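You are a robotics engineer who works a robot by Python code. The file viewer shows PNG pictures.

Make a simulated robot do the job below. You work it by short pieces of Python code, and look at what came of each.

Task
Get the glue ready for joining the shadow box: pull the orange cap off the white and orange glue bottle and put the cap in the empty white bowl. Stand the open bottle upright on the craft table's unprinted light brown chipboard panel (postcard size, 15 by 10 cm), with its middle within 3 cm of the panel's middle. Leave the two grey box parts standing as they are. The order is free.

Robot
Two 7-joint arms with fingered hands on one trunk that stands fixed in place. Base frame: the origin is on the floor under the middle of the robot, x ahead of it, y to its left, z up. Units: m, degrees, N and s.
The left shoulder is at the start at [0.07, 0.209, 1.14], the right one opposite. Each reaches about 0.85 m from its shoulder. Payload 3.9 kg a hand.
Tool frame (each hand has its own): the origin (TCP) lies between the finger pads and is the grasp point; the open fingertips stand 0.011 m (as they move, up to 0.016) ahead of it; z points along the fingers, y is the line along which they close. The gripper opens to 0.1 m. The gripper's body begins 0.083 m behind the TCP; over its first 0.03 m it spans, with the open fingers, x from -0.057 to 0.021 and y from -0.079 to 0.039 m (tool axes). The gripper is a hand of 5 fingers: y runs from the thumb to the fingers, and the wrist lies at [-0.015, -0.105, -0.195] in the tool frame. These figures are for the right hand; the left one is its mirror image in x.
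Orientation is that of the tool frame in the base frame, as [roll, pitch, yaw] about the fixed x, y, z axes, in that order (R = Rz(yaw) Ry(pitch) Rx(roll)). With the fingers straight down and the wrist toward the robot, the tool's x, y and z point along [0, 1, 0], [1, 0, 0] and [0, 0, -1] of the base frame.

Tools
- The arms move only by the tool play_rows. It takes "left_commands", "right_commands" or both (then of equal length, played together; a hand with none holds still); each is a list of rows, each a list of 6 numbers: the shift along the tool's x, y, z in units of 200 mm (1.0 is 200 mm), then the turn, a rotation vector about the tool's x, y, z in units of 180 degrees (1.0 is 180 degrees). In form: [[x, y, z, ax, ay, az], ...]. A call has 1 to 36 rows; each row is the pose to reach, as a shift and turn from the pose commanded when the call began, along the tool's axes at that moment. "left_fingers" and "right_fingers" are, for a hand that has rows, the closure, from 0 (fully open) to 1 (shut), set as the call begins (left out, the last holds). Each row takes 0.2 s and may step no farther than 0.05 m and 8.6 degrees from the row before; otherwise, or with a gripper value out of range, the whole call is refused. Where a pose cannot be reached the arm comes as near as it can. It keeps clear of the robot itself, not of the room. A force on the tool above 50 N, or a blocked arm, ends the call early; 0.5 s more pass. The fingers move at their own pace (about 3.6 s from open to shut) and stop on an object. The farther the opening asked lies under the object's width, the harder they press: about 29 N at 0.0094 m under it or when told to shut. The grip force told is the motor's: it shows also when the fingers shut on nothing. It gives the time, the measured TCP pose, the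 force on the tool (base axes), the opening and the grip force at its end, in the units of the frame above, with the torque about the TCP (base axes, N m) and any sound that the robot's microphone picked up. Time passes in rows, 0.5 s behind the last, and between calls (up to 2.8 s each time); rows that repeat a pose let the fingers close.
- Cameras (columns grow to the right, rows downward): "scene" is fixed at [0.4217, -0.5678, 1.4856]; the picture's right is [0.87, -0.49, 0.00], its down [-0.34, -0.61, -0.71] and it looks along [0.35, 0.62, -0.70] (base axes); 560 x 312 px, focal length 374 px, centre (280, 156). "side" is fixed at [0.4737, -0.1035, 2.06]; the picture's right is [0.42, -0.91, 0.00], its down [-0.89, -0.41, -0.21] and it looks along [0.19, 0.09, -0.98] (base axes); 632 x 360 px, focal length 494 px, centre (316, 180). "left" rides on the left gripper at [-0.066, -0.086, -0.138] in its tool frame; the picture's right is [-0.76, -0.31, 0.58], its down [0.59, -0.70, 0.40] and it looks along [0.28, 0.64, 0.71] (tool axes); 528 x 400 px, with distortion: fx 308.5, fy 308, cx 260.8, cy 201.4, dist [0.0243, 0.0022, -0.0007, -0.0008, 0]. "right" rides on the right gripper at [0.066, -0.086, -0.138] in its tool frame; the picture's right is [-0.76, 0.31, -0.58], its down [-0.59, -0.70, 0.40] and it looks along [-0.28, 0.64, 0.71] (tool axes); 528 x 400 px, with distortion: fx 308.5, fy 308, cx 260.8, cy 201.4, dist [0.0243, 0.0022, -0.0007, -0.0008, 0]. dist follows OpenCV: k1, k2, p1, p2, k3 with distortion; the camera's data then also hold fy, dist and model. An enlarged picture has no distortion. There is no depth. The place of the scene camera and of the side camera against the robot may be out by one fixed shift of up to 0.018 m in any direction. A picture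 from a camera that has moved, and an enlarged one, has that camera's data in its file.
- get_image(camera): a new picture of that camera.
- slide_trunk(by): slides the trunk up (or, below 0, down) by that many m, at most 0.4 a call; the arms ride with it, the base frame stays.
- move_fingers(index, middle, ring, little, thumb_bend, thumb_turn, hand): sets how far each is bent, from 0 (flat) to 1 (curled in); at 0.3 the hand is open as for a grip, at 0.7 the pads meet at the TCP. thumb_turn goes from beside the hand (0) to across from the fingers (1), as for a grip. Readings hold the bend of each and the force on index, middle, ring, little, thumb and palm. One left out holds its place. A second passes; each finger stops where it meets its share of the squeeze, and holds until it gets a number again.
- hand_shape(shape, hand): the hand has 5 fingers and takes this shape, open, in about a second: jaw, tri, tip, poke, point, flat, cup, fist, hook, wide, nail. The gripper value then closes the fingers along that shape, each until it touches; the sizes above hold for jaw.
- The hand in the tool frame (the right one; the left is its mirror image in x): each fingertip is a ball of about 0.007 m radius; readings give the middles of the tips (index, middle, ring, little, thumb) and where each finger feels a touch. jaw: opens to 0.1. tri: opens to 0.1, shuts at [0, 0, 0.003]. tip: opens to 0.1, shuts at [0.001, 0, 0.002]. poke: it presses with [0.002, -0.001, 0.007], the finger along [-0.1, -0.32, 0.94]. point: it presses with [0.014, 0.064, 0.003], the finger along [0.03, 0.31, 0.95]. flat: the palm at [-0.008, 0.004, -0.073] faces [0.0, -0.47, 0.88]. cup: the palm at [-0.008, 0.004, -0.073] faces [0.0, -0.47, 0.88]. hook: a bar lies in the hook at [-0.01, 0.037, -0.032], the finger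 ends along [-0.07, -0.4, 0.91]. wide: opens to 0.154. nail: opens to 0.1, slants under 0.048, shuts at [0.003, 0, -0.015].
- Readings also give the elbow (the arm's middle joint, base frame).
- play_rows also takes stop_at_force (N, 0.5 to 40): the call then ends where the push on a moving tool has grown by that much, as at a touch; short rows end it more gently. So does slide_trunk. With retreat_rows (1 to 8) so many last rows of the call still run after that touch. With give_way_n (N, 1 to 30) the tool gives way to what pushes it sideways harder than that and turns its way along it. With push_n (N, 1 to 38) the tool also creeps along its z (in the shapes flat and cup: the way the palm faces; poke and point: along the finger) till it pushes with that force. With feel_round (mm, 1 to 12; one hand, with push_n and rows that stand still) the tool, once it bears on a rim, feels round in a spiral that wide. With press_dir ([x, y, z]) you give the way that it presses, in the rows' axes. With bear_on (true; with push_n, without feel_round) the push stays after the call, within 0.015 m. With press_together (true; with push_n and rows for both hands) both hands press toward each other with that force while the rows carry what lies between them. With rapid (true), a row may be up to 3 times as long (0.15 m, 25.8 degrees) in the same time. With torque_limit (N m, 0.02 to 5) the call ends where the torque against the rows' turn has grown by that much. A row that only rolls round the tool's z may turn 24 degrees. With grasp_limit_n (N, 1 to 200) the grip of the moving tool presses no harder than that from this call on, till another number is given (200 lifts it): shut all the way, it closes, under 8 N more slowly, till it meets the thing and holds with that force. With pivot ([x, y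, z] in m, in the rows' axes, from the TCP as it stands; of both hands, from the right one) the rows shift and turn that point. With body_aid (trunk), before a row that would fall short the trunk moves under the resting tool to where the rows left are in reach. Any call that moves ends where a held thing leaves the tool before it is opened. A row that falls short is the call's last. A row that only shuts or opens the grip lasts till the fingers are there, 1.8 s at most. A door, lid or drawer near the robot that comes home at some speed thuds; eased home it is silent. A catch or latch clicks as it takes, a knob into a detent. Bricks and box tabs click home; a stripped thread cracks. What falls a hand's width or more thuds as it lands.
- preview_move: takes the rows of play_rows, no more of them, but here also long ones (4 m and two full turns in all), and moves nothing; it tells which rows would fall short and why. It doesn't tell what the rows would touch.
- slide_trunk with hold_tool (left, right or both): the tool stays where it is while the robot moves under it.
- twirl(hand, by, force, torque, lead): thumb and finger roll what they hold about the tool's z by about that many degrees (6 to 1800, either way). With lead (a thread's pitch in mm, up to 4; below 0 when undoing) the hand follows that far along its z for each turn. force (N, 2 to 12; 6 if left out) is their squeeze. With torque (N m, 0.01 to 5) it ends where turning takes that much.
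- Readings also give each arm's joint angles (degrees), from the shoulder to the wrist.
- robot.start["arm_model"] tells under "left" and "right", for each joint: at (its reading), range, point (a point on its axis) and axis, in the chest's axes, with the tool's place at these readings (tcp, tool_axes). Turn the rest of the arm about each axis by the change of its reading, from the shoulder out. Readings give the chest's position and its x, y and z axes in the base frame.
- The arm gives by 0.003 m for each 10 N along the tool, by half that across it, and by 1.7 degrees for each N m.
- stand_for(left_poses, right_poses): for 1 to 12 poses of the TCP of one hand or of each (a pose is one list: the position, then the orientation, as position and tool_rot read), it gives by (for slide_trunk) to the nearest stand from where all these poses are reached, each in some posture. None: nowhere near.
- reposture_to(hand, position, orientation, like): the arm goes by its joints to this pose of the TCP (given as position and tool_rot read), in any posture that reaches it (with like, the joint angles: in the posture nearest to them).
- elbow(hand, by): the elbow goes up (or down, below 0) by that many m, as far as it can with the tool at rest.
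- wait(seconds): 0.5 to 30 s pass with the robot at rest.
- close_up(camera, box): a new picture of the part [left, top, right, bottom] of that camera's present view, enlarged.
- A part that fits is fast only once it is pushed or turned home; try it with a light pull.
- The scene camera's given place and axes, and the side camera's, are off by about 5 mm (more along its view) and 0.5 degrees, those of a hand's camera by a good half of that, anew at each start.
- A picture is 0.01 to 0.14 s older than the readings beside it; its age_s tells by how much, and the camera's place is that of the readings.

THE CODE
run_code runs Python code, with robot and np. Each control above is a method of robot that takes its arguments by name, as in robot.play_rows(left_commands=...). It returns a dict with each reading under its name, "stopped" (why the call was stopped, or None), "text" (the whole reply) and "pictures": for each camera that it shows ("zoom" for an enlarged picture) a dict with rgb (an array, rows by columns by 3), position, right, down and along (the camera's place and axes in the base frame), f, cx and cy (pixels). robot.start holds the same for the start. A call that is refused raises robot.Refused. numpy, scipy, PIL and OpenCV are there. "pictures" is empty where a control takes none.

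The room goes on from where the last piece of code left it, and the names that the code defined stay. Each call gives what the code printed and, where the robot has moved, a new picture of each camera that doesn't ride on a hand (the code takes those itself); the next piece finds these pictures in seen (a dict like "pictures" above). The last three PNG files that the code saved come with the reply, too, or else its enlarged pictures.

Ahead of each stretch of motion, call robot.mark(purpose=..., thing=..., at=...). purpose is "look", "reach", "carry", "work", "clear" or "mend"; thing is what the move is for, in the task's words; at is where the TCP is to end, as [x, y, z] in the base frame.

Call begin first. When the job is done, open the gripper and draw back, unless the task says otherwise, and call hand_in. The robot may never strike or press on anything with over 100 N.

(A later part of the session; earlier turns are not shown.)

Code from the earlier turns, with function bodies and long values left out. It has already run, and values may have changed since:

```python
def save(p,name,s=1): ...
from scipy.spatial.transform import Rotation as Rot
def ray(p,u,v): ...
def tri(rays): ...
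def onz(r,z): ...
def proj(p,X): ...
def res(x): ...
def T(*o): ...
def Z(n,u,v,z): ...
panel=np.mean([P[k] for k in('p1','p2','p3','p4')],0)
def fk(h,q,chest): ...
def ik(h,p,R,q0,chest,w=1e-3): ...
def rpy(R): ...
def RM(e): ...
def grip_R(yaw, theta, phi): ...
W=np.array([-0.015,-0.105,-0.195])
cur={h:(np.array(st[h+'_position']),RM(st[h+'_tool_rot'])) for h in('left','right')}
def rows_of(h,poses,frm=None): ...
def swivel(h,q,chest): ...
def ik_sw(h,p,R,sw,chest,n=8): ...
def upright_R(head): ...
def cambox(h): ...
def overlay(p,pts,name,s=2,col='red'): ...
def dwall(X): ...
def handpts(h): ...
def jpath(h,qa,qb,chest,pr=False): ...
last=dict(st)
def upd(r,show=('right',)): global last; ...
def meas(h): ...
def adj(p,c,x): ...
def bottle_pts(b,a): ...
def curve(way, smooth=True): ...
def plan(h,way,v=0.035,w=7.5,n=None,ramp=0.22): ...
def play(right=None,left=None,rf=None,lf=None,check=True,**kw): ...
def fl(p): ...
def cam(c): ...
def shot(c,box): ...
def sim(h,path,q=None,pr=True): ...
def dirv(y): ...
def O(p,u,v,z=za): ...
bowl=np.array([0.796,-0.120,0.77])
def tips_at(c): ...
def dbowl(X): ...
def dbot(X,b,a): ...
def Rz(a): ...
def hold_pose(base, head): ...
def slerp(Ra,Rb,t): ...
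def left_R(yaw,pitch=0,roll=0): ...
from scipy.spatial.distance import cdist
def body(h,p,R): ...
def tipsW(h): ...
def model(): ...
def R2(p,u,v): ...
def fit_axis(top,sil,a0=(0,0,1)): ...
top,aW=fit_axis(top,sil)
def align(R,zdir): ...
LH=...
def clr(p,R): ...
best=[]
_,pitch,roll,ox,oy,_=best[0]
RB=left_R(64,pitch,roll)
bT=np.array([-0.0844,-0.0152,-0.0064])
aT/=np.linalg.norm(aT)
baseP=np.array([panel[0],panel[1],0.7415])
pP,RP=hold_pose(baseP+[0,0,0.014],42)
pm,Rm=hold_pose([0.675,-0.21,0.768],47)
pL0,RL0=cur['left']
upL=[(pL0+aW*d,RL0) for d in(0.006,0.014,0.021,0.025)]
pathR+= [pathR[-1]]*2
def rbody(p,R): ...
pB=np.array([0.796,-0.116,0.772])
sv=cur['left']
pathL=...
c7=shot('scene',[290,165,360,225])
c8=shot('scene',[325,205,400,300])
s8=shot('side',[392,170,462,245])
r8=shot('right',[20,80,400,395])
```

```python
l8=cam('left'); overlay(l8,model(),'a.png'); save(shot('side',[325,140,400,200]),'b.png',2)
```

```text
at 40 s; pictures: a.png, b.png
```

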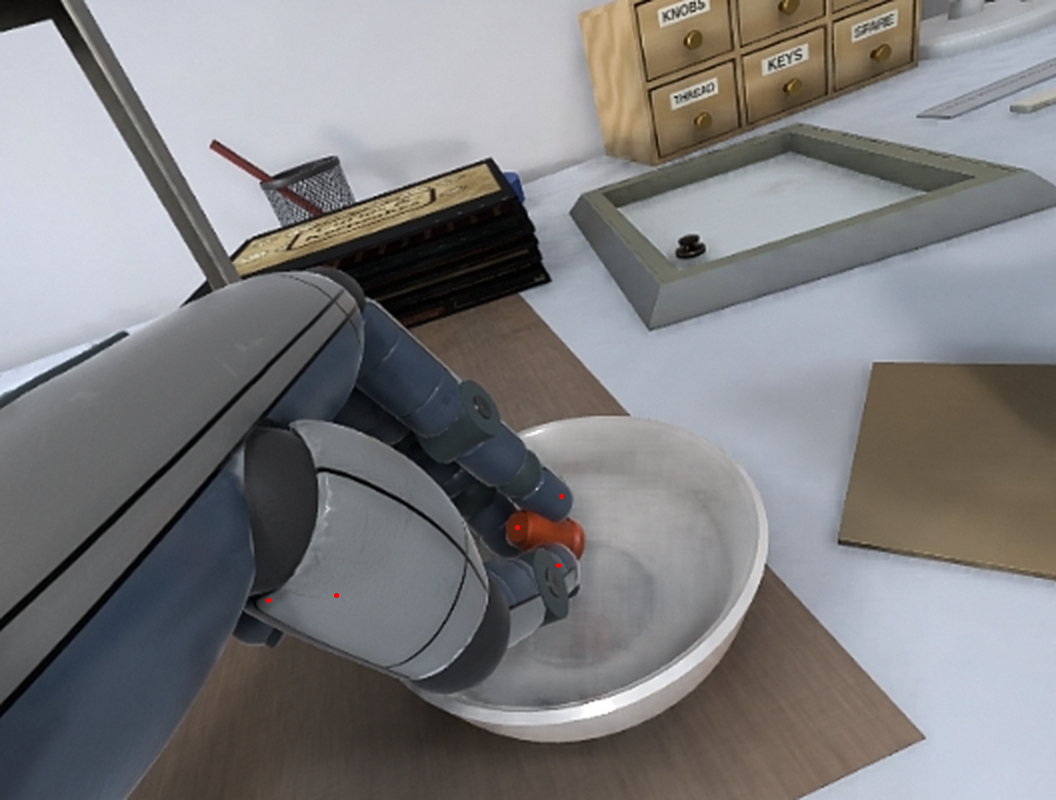

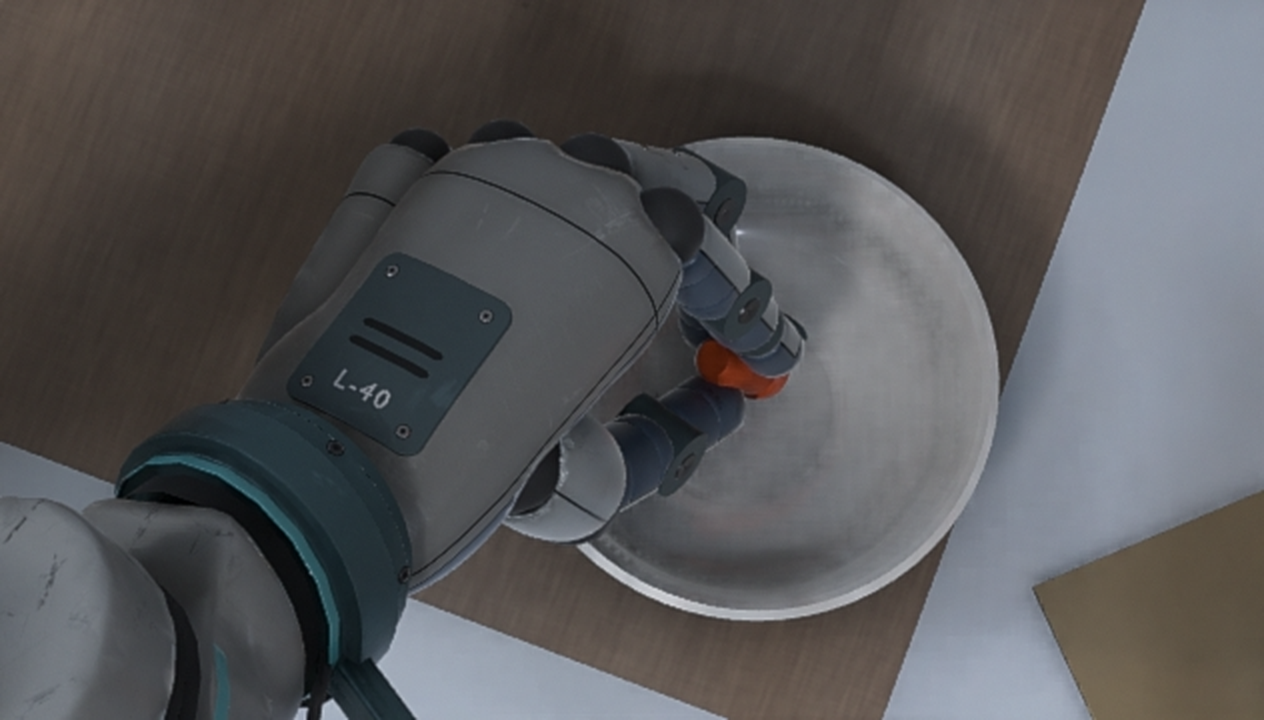

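```python
noz,e=tri([R2(r8,368,248),R2(c8,635,48),R2(s8,760,246)]); print(noz,e)
sil=[R2(r8,*uv) for uv in[(641,345),(727,414),(517,501),(562,539),(781,705),(838,750),(937,600)]]+[R2(c8,*uv) for uv in[(534,160),(501,300),(656,235),(622,350)]]+[R2(s8,*uv) for uv in[(640,229),(600,259),(735,362),(665,400)]]
noz,aW=fit_axis(noz,sil); print(noz,aW,np.degrees(np.arccos(aW[2])))
p,R=meas('right'); print(R.T@(noz-p),R.T@aW)
pB2=pB+[0.0005,-0.0015,-0.0025]
robot.mark(purpose='carry',thing='orange cap',at=fl(pB2))
r=play(left=plan('left',[(pB2,RB)],n=3))
if r['stopped'] is None and np.linalg.norm(last['left_wrist_force'])<2:
    robot.mark(purpose='clear',thing='orange cap',at=fl(pB2))
    r=play(left=[cur['left']],lf=0.8,check=False)
save(shot('scene',[290,165,360,225]),'a.png',2)
save(shot('left',[150,130,420,335]),'b.png',2)
```

```text
[ 0.7728 -0.2865  0.9141] [0.0002, 0.0001, 0.0003]
res [ 0.  -0.2  0.  -0.1  0.8 -0.6 -0.  -0.4 -0.2  0.3 -0.1  0.3 -0.6 -0.4
  0.4  0.5  0.3 -0.2] r 0.02065674186860445
[ 0.7728 -0.2867  0.9141] [-0.0257  0.004   0.9997] 1.492873938795956
[ 0.0719 -0.0009 -0.0044] [ 0.9968  0.0798 -0.002 ]
t 40.7 stopped None chest [0.0007, -0.0003, 0.9697]
   left position [0.7982, -0.1181, 0.771]
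   left tool_rot [157.8, 24.3, 81.8]
   left wrist_force [0.9, 0.0, -0.5]
   left torque [-0.01, 0.0, -0.01]
   left grip_width 0.0032
   left finger_force 12.6
   left finger forces [13.0, 8.6, 0.0, 0.0, 11.5, 0.0]
   left bend [0.7, 0.71, 1.0, 1.0, 0.68, 1.0]
   left fingertips [[-0.0082, 0.0061, 0.0025], [0.0086, 0.0064, 0.0029], [0.0227, -0.0187, -0.055], [0.0315, -0.0166, -0.0641], [0.0012, -0.0107, 0.0034]]
   left joint angles [91.0, -7.6, 60.7, 30.9, 71.8, 21.6, -114.0]
   left elbow [0.3526, 0.1441, 0.9589]
  * left_touch [[-0.0058, 0.0039, 0.0037], [0.0051, 0.004, 0.0038], None, None, [-0.0001, -0.0064, 0.0028]]
  * right_touch [[0.0072, 0.016, -0.0017], [-0.0107, 0.013, 0.0032], [-0.027, 0.0126, -0.0013], [-0.0432, 0.0118, -0.0096], [-0.0004, -0.0242, 0.0021]]
  * left joints allow a turn about the tool's z of [10.0, -20.0]
t 42.2 stopped None chest [0.0007, -0.0003, 0.9696]
   left position [0.7983, -0.1178, 0.7709]
   left tool_rot [157.8, 24.3, 81.9]
   left wrist_force [0.5, -0.3, 0.4]
   left torque [0.02, -0.02, 0.04]
   left grip_width 0.02
   left finger_force 0.0
   left finger forces [0.1, 0.0, 0.0, 0.0, 0.1, 0.0]
   left bend [0.62, 0.62, 0.94, 0.97, 0.62, 1.0]
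   left fingertips [[-0.0086, 0.017, 0.0038], [0.0089, 0.0172, 0.0035], [0.0233, -0.0172, -0.0411], [0.0326, -0.0155, -0.0501], [-0.0001, -0.0186, 0.003]]
   left joint angles [91.0, -7.6, 60.7, 31.0, 71.8, 21.6, -113.9]
   left elbow [0.3526, 0.1441, 0.9589]
  * left_mean force [-0.11, 0.08, -0.09]
  * right_mean force [-0.05, -0.19, -1.27]
  * right_touch [[0.0074, 0.016, -0.0006], [-0.0108, 0.0124, 0.0032], [-0.0276, 0.0136, -0.0012], [-0.042, 0.0106, -0.0095], [-0.0001, -0.0238, 0.0018]]
  * left joints allow a turn about the tool's z of [10.0, -20.0]
at 42 s; pictures: scene, side, a.png, b.png
```

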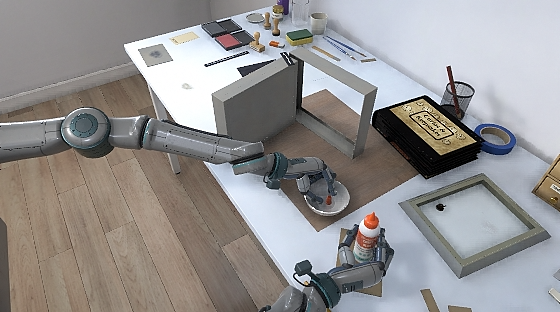

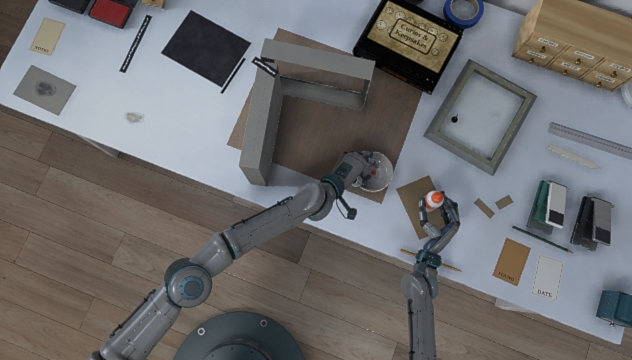

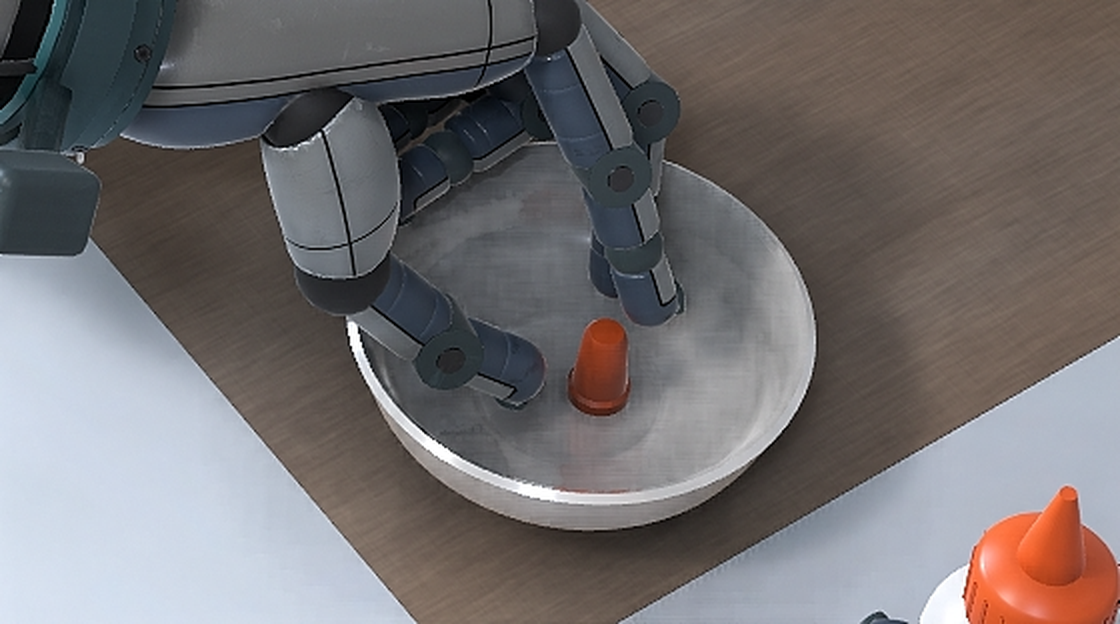

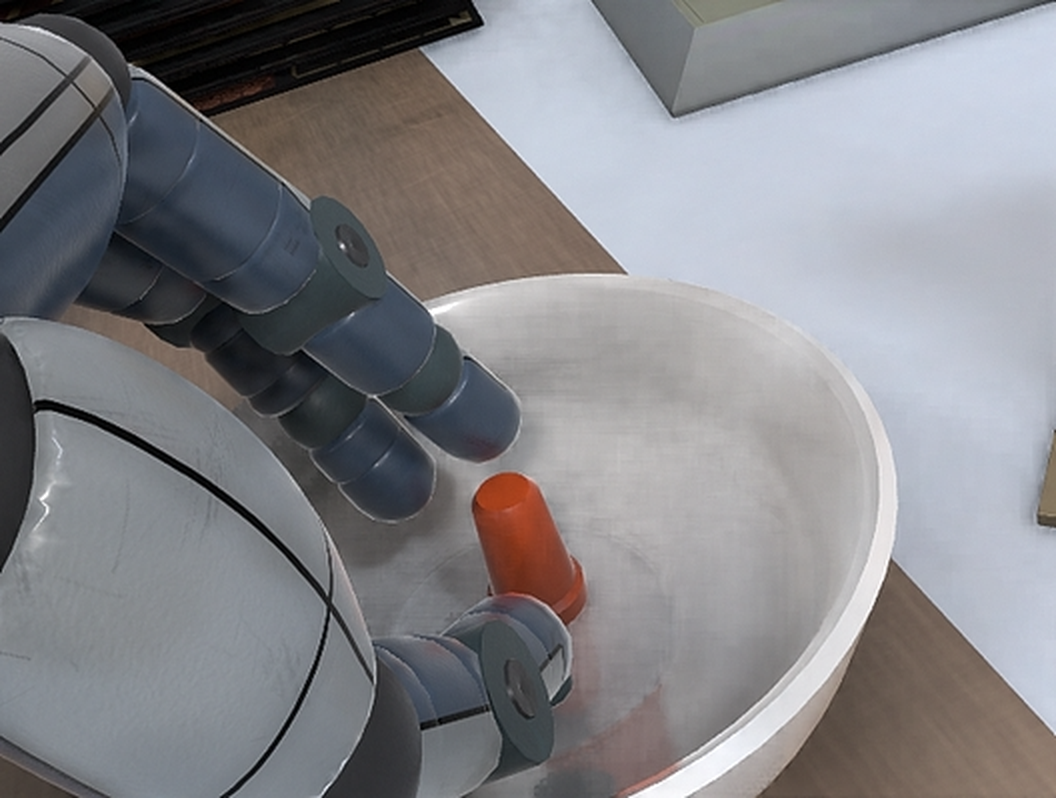

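```python
p,R=meas('right'); aT=R.T@aW; bT=R.T@(noz-0.1563*aW-p)
pc,Rc=cur['right']
c=np.cross(aW,[0,0,1]); dR=Rot.from_rotvec(c).as_matrix()
bW=p+R@bT; bGoal=np.array([panel[0],panel[1],0.7465])
pN=bGoal+dR@(p-bW)+(pc-p); RN=dR@Rc; print(bW,pN)
pE=np.array([0.56,0.0,0.92]); RE=left_R(85,8)
pL0,RL0=cur['left']
pathL=plan('left',[(pL0+[-0.004,0.003,0.075],RL0),(np.array([0.68,-0.06,0.90]),slerp(RL0,RE,0.5)),(pE,RE)],v=0.034,ramp=0.2)
pathR=plan('right',[(pN,RN)],n=len(pathL))
print(len(pathL),min(dwall(handpts('left')@R_.T+p_).min() for p_,R_ in pathL),[np.round(x[0]-pL0,3) for x in pathL[:3]])
robot.mark(purpose='clear',thing='orange cap',at=fl(pE))
r=play(left=pathL,right=pathR,lf=0.0)
if r['stopped'] is None:
    robot.mark(purpose='carry',thing='glue bottle',at=fl(pN-[0,0,0.006]))
    r=play(right=[(pN-[0,0,0.001*i],RN) for i in range(1,12)],stop_at_force=2.0)
save(shot('scene',[325,205,400,300]),'a.png',2); save(shot('side',[345,145,462,245]),'b.png',2); save(cam('left'),'c.png',2)
```

```text
[ 0.7769 -0.2873  0.7578] [ 0.7807 -0.2879  0.8296]
13 0.07052199510821697 [array([-0.   ,  0.   ,  0.009]), array([-0.002,  0.001,  0.029]), array([-0.008,  0.004,  0.058])]
t 45.2 stopped None chest [0.0006, -0.0004, 0.9693]
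   right position [0.7807, -0.2897, 0.8327]
   right tool_rot [92.5, -85.5, 129.3]
   right wrist_force [0.5, -0.4, -0.6]
   right torque [0.0, -0.01, -0.03]
   right grip_width 0.024
   right finger_force 23.9
   right finger forces [12.8, 5.2, 2.0, 2.1, 21.6, 0.0]
   right bend [0.59, 0.61, 0.62, 0.64, 0.55, 1.0]
   right fingertips [[0.0059, 0.0191, 0.0039], [-0.0118, 0.0186, 0.0042], [-0.0266, 0.0178, 0.0002], [-0.0427, 0.0163, -0.0118], [-0.0006, -0.0288, 0.0028]]
   right joint angles [89.2, 51.5, 63.5, 73.0, -62.5, 37.1, 50.9]
   right elbow [0.2715, -0.4166, 0.9528]
   left position [0.56, 0.0004, 0.9199]
   left tool_rot [171.9, -0.1, 85.0]
   left wrist_force [-1.1, 0.5, 0.5]
   left torque [0.03, -0.01, -0.01]
   left grip_width 0.0998
   left finger_force 0.0
   left finger forces [0.0, 0.0, 0.1, 0.2, 0.0, 0.1]
   left bend [0.3, 0.3, 0.93, 0.96, 0.27, 0.98]
   left fingertips [[-0.0088, 0.0555, 0.0002], [0.0088, 0.0566, 0.0035], [0.0244, -0.0156, -0.0409], [0.0338, -0.0163, -0.0491], [0.0004, -0.0579, 0.0032]]
   left joint angles [144.8, 22.0, 52.6, 106.3, 74.1, 60.7, -118.9]
   left elbow [0.2442, 0.2981, 1.1842]
  * right_touch [[0.0074, 0.0157, -0.0011], [-0.0117, 0.0127, 0.0025], [-0.0274, 0.0135, -0.0007], [-0.0421, 0.0106, -0.0097], [-0.0002, -0.0241, 0.0021]]
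  * left joints allow a turn about the tool's z of [30.0, -100.0]
  * right joints allow a turn about the tool's z of [110.0, -60.0]
t 47.2 stopped stopped in row 8 (right hand): the force on the tool changed by as much as was asked; the commanded pose now lies on the row's line, as far along as the tool got chest [0.0004, -0.0001, 0.9693]
   right position [0.7814, -0.2879, 0.8266]
   right tool_rot [92.4, -85.4, 129.3]
   right wrist_force [0.4, 0.7, 0.7]
   right torque [0.01, -0.01, 0.0]
   right grip_width 0.024
   right finger_force 24.0
   right finger forces [12.9, 5.0, 2.0, 2.1, 21.6, 0.0]
   right bend [0.59, 0.61, 0.62, 0.64, 0.55, 1.0]
   right fingertips [[0.0059, 0.0191, 0.0039], [-0.0118, 0.0186, 0.0042], [-0.0266, 0.0178, 0.0002], [-0.0427, 0.0163, -0.0118], [-0.0006, -0.0288, 0.0028]]
   right joint angles [88.7, 51.1, 63.4, 72.4, -63.3, 37.6, 51.6]
   right elbow [0.2686, -0.4155, 0.9524]
  * right_touch [[0.0071, 0.0165, -0.0014], [-0.0109, 0.0124, 0.0028], [-0.027, 0.0128, -0.0014], [-0.0415, 0.0108, -0.0099], [0.0001, -0.0242, 0.0026]]
  * right joints allow a turn about the tool's z of [110.0, -60.0]
  * stopped in row 8 (right hand) the force on the tool changed by as much as was asked; the commanded pose now lies on the row's line, as far along as the tool got
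at 47 s; pictures: scene, side, a.png, b.png, c.png
```

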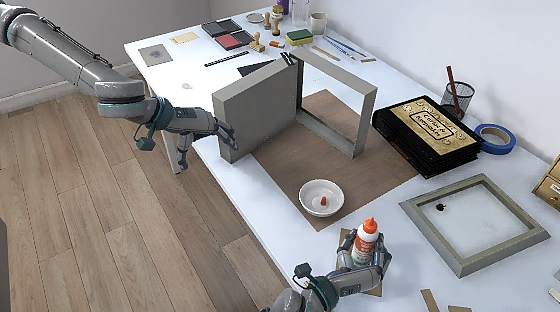

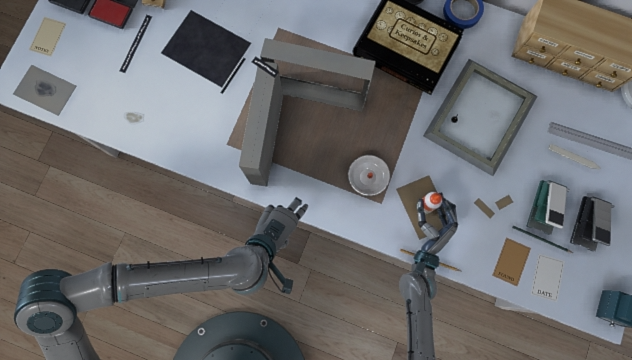

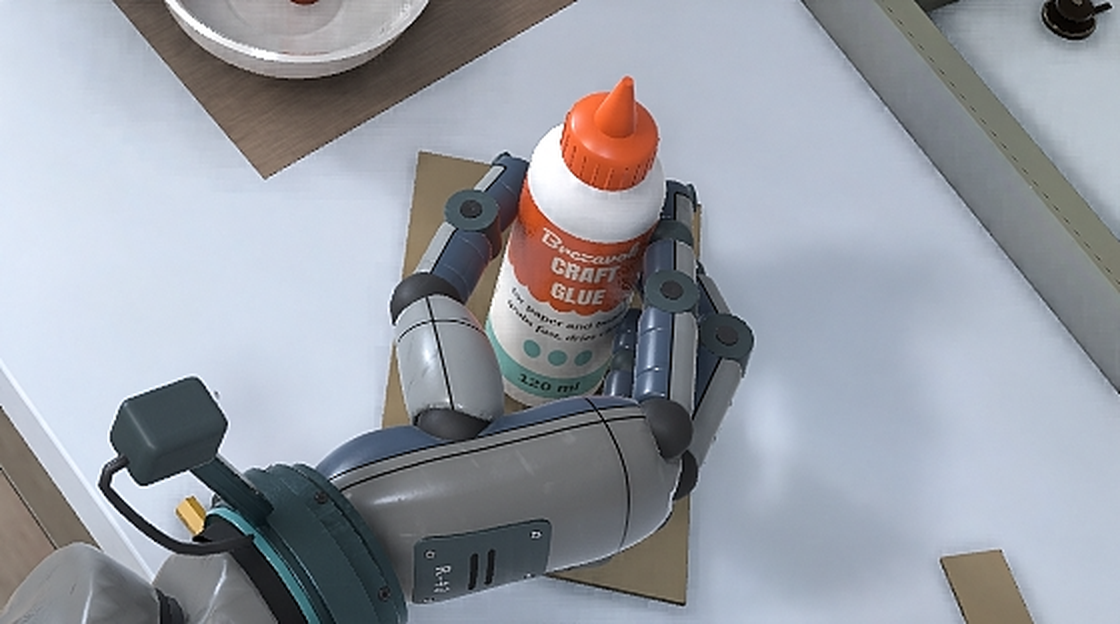

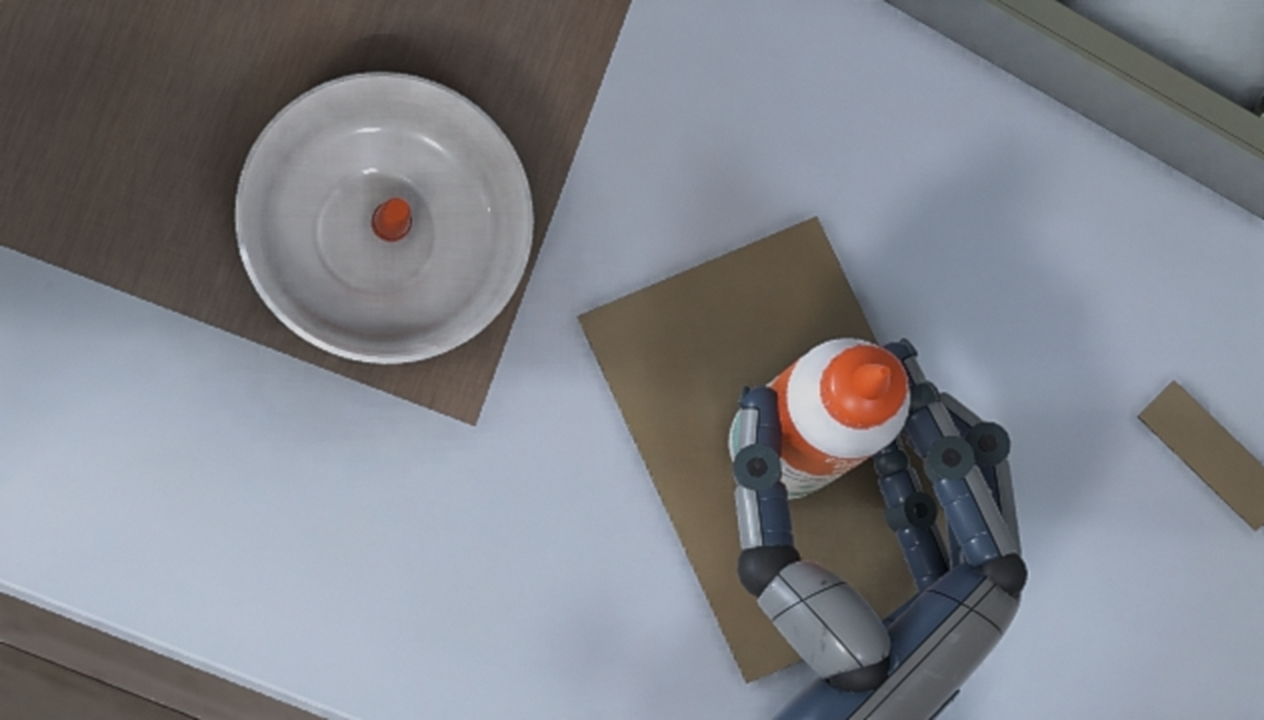

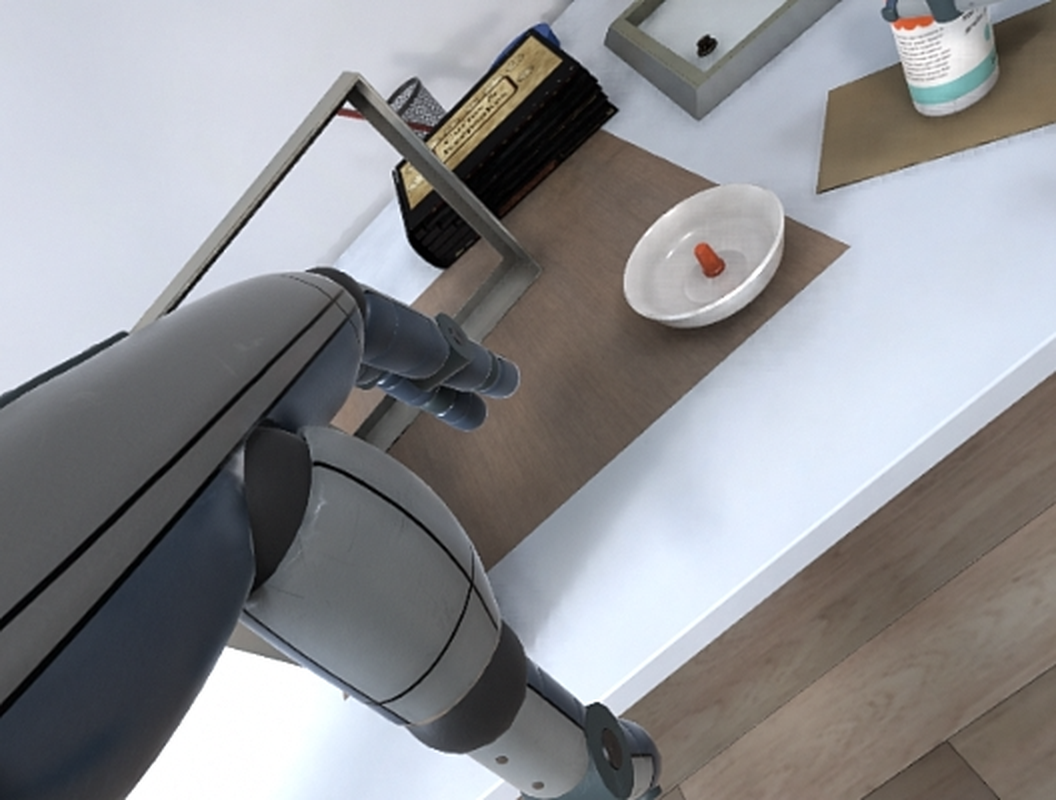

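```python
pc,Rc=cur['right']
pF=pc-Rc[:,2]*0.10+np.array([-0.12,0,0.07])
robot.mark(purpose='clear',thing='glue bottle',at=fl(pF))
r=play(right=[cur['right']],rf=0.0,check=False)
save(shot('scene',[325,205,400,300]),'a.png',2); save(shot('side',[345,145,462,245]),'b.png',2)
```

```text
t 48.6 stopped None chest [0.0005, -0.0002, 0.9693]
   right position [0.7815, -0.288, 0.8265]
   right tool_rot [92.5, -85.5, 129.3]
   right wrist_force [0.4, 0.6, -0.8]
   right torque [-0.01, 0.02, -0.02]
   right grip_width 0.0991
   right finger_force 0.0
   right finger forces [0.0, 0.0, 0.1, 0.0, 0.1, 0.0]
   right bend [0.3, 0.3, 0.3, 0.3, 0.28, 0.98]
   right fingertips [[0.0068, 0.0554, 0.0008], [-0.0115, 0.0571, 0.0034], [-0.0274, 0.0569, 0.0008], [-0.0443, 0.0542, -0.0215], [0.0001, -0.0588, 0.0027]]
   right joint angles [88.7, 51.1, 63.4, 72.4, -63.3, 37.6, 51.6]
   right elbow [0.2689, -0.4148, 0.9504]
  * left_mean force [-0.3, -0.02, 0.0]
  * right_mean force [0.2, -0.21, 0.11]
  * right joints allow a turn about the tool's z of [110.0, -60.0]
at 49 s; pictures: scene, side, a.png, b.png
```

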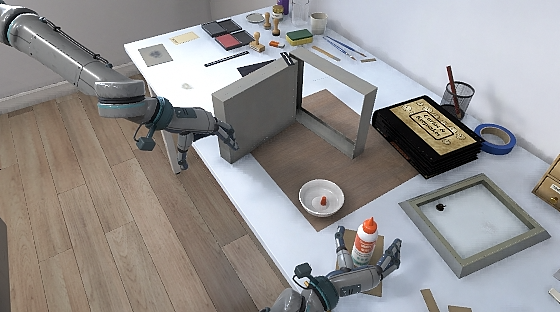

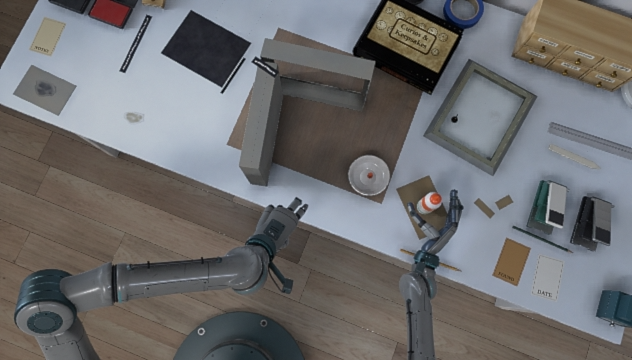

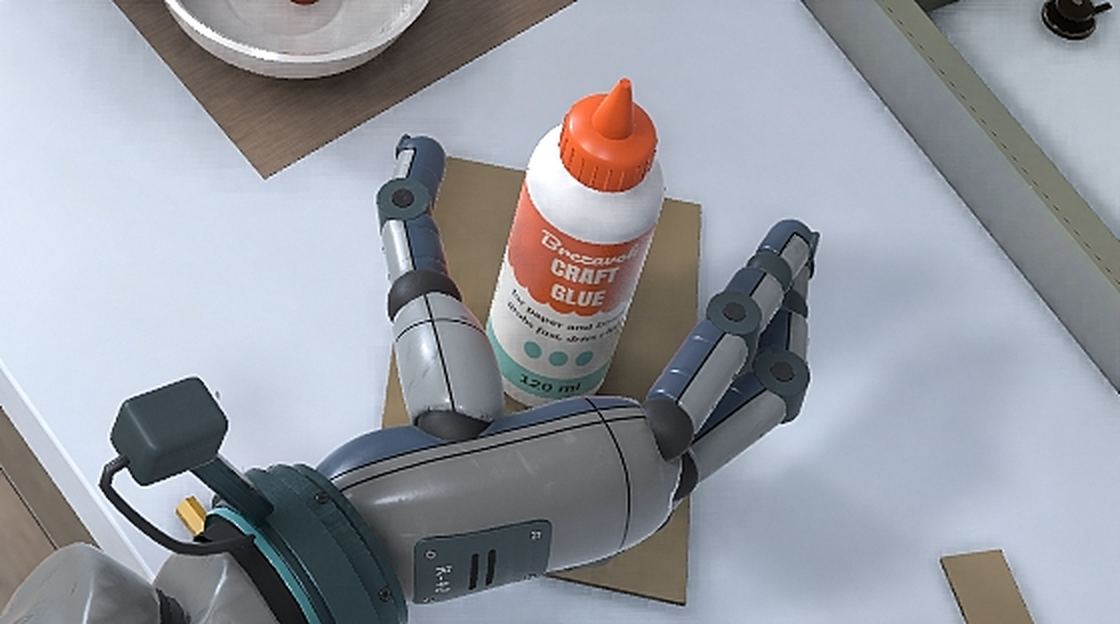

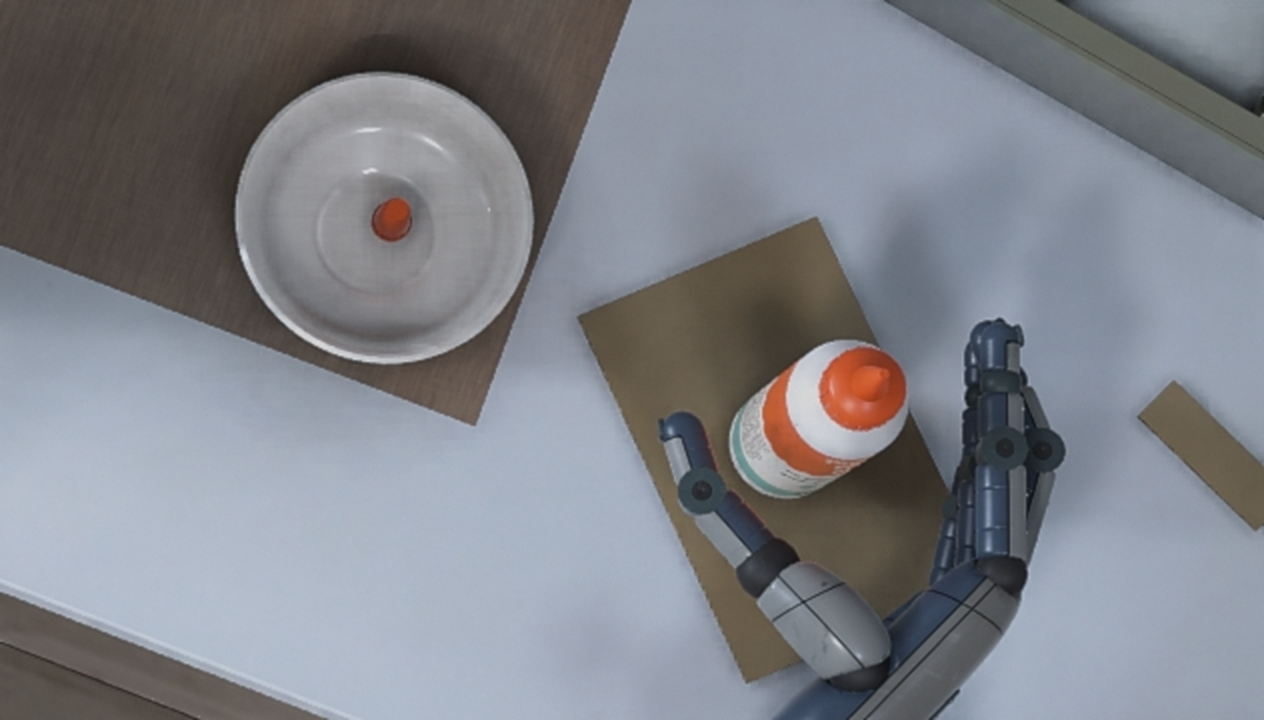

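```python
pF=pc-Rc[:,2]*0.10+np.array([-0.10,0,0.07])
path=plan('right',[(pc-Rc[:,2]*0.09+[0,0,0.03],Rc),(pF,Rc)],v=0.032,ramp=0.25)
FTo=np.array(last['right_fingertips'])
print([round(float(np.linalg.norm((FTo@R_.T+p_)[:,:2]-panel[:2],axis=1).min()-0.028),3) for p_,R_ in path])
r=play(right=path)
c9=shot('scene',[280,160,420,310]); s9=shot('side',[230,20,450,250]); s10=shot('side',[345,145,462,245])
save(c9,'a.png',2); save(s9,'b.png',2); save(cam('right'),'c.png',2)
```

```text
[0.024, 0.029, 0.044, 0.067, 0.082, 0.098, 0.117, 0.132, 0.138]
t 50.9 stopped None chest [0.0005, -0.0002, 0.9693]
   right position [0.6073, -0.3564, 0.8986]
   right tool_rot [93.5, -85.4, 128.5]
   right wrist_force [0.3, -0.4, -0.2]
   right torque [-0.02, 0.0, 0.03]
   right grip_width 0.0991
   right finger_force 0.0
   right finger forces [0.0, 0.0, 0.0, 0.1, 0.1, 0.0]
   right bend [0.3, 0.3, 0.29, 0.3, 0.28, 0.98]
   right fingertips [[0.0068, 0.0554, 0.0008], [-0.0115, 0.0571, 0.0034], [-0.0274, 0.0569, 0.0008], [-0.0443, 0.0542, -0.0215], [0.0001, -0.0588, 0.0027]]
   right joint angles [103.5, 94.6, 61.6, 114.1, -58.1, 25.3, 35.8]
   right elbow [0.0765, -0.4962, 0.9566]
  * right joints allow a turn about the tool's z of [0.0, -160.0]
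at 51 s; pictures: scene, side, a.png, b.png, c.png
```

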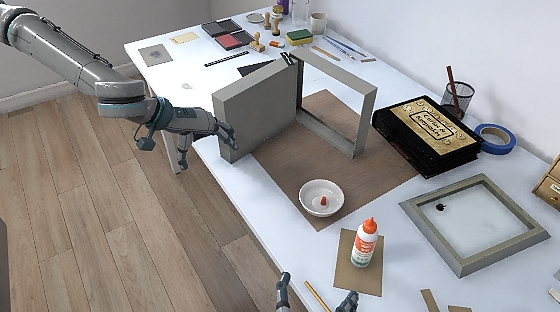

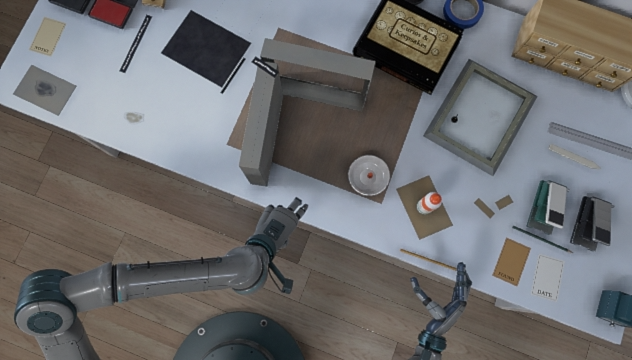

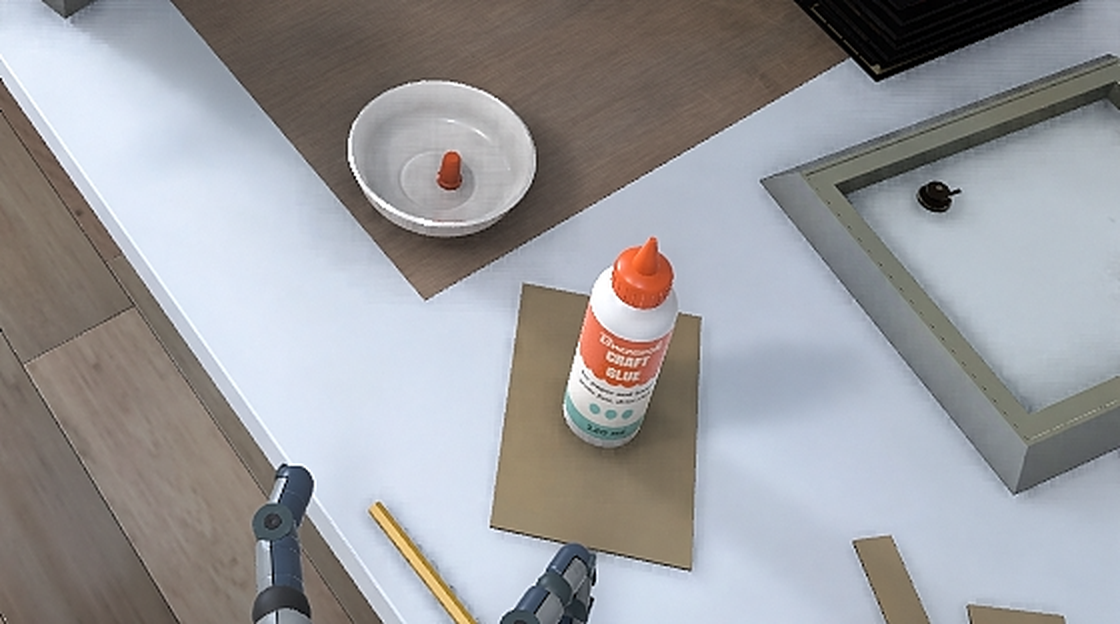

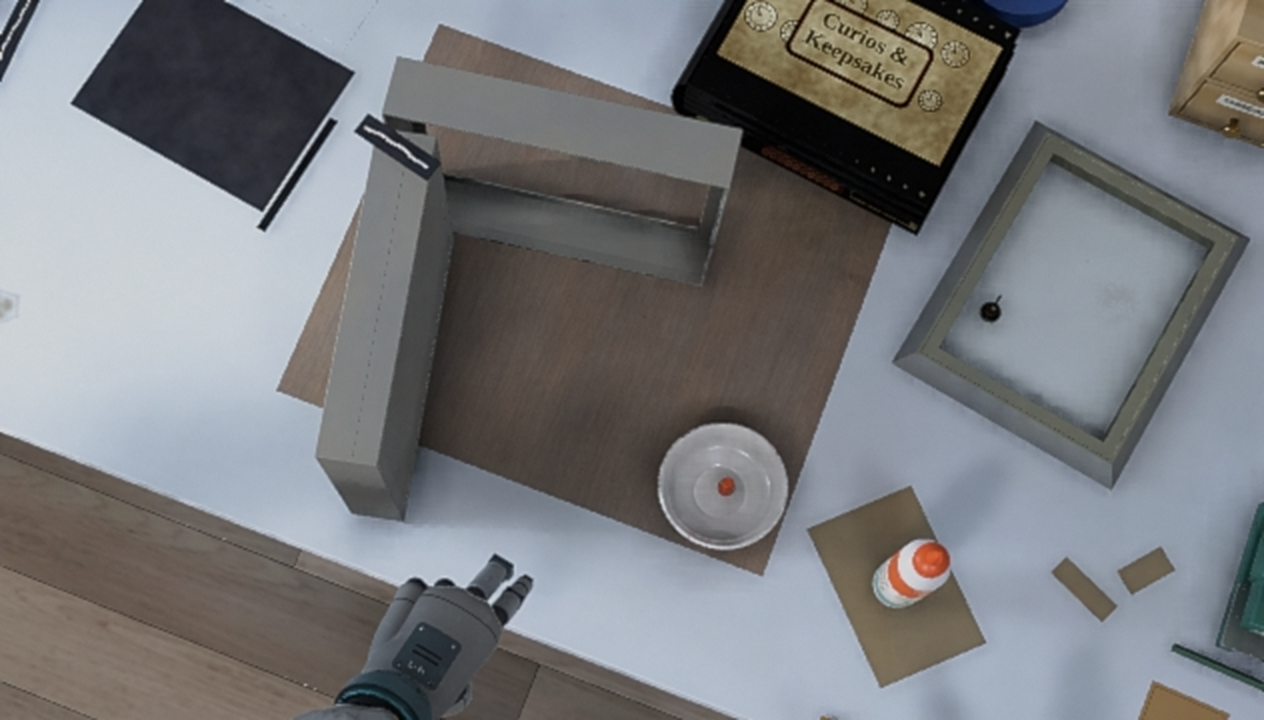

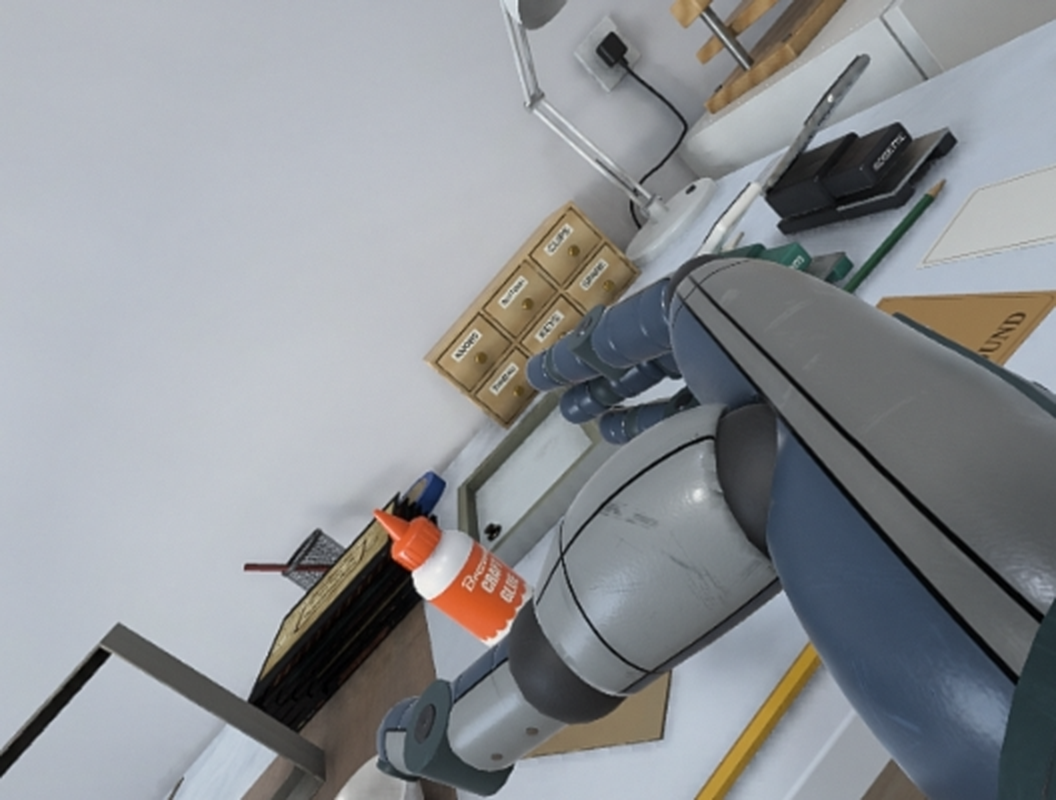

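```python
n,e=tri([R2(c9,653,240),R2(s10,884,372)]); print('nozzle',n,e,'offset from panel middle',np.linalg.norm(n[:2]-panel[:2]))
b=(O(s9,658,486,.77)+O(s9,788,486,.77))/2; print('bowl',b,np.linalg.norm(b-bowl))
```

```text
nozzle [ 0.7736 -0.2861  0.896 ] [0.0, 0.0] offset from panel middle 0.0006126713417096049
bowl [ 0.7828 -0.1162  0.77  ] 0.013692164548648725
at 51 s; pictures: none, as the robot has not moved
```

Request:
hand_in()

```text
Handed in.
```

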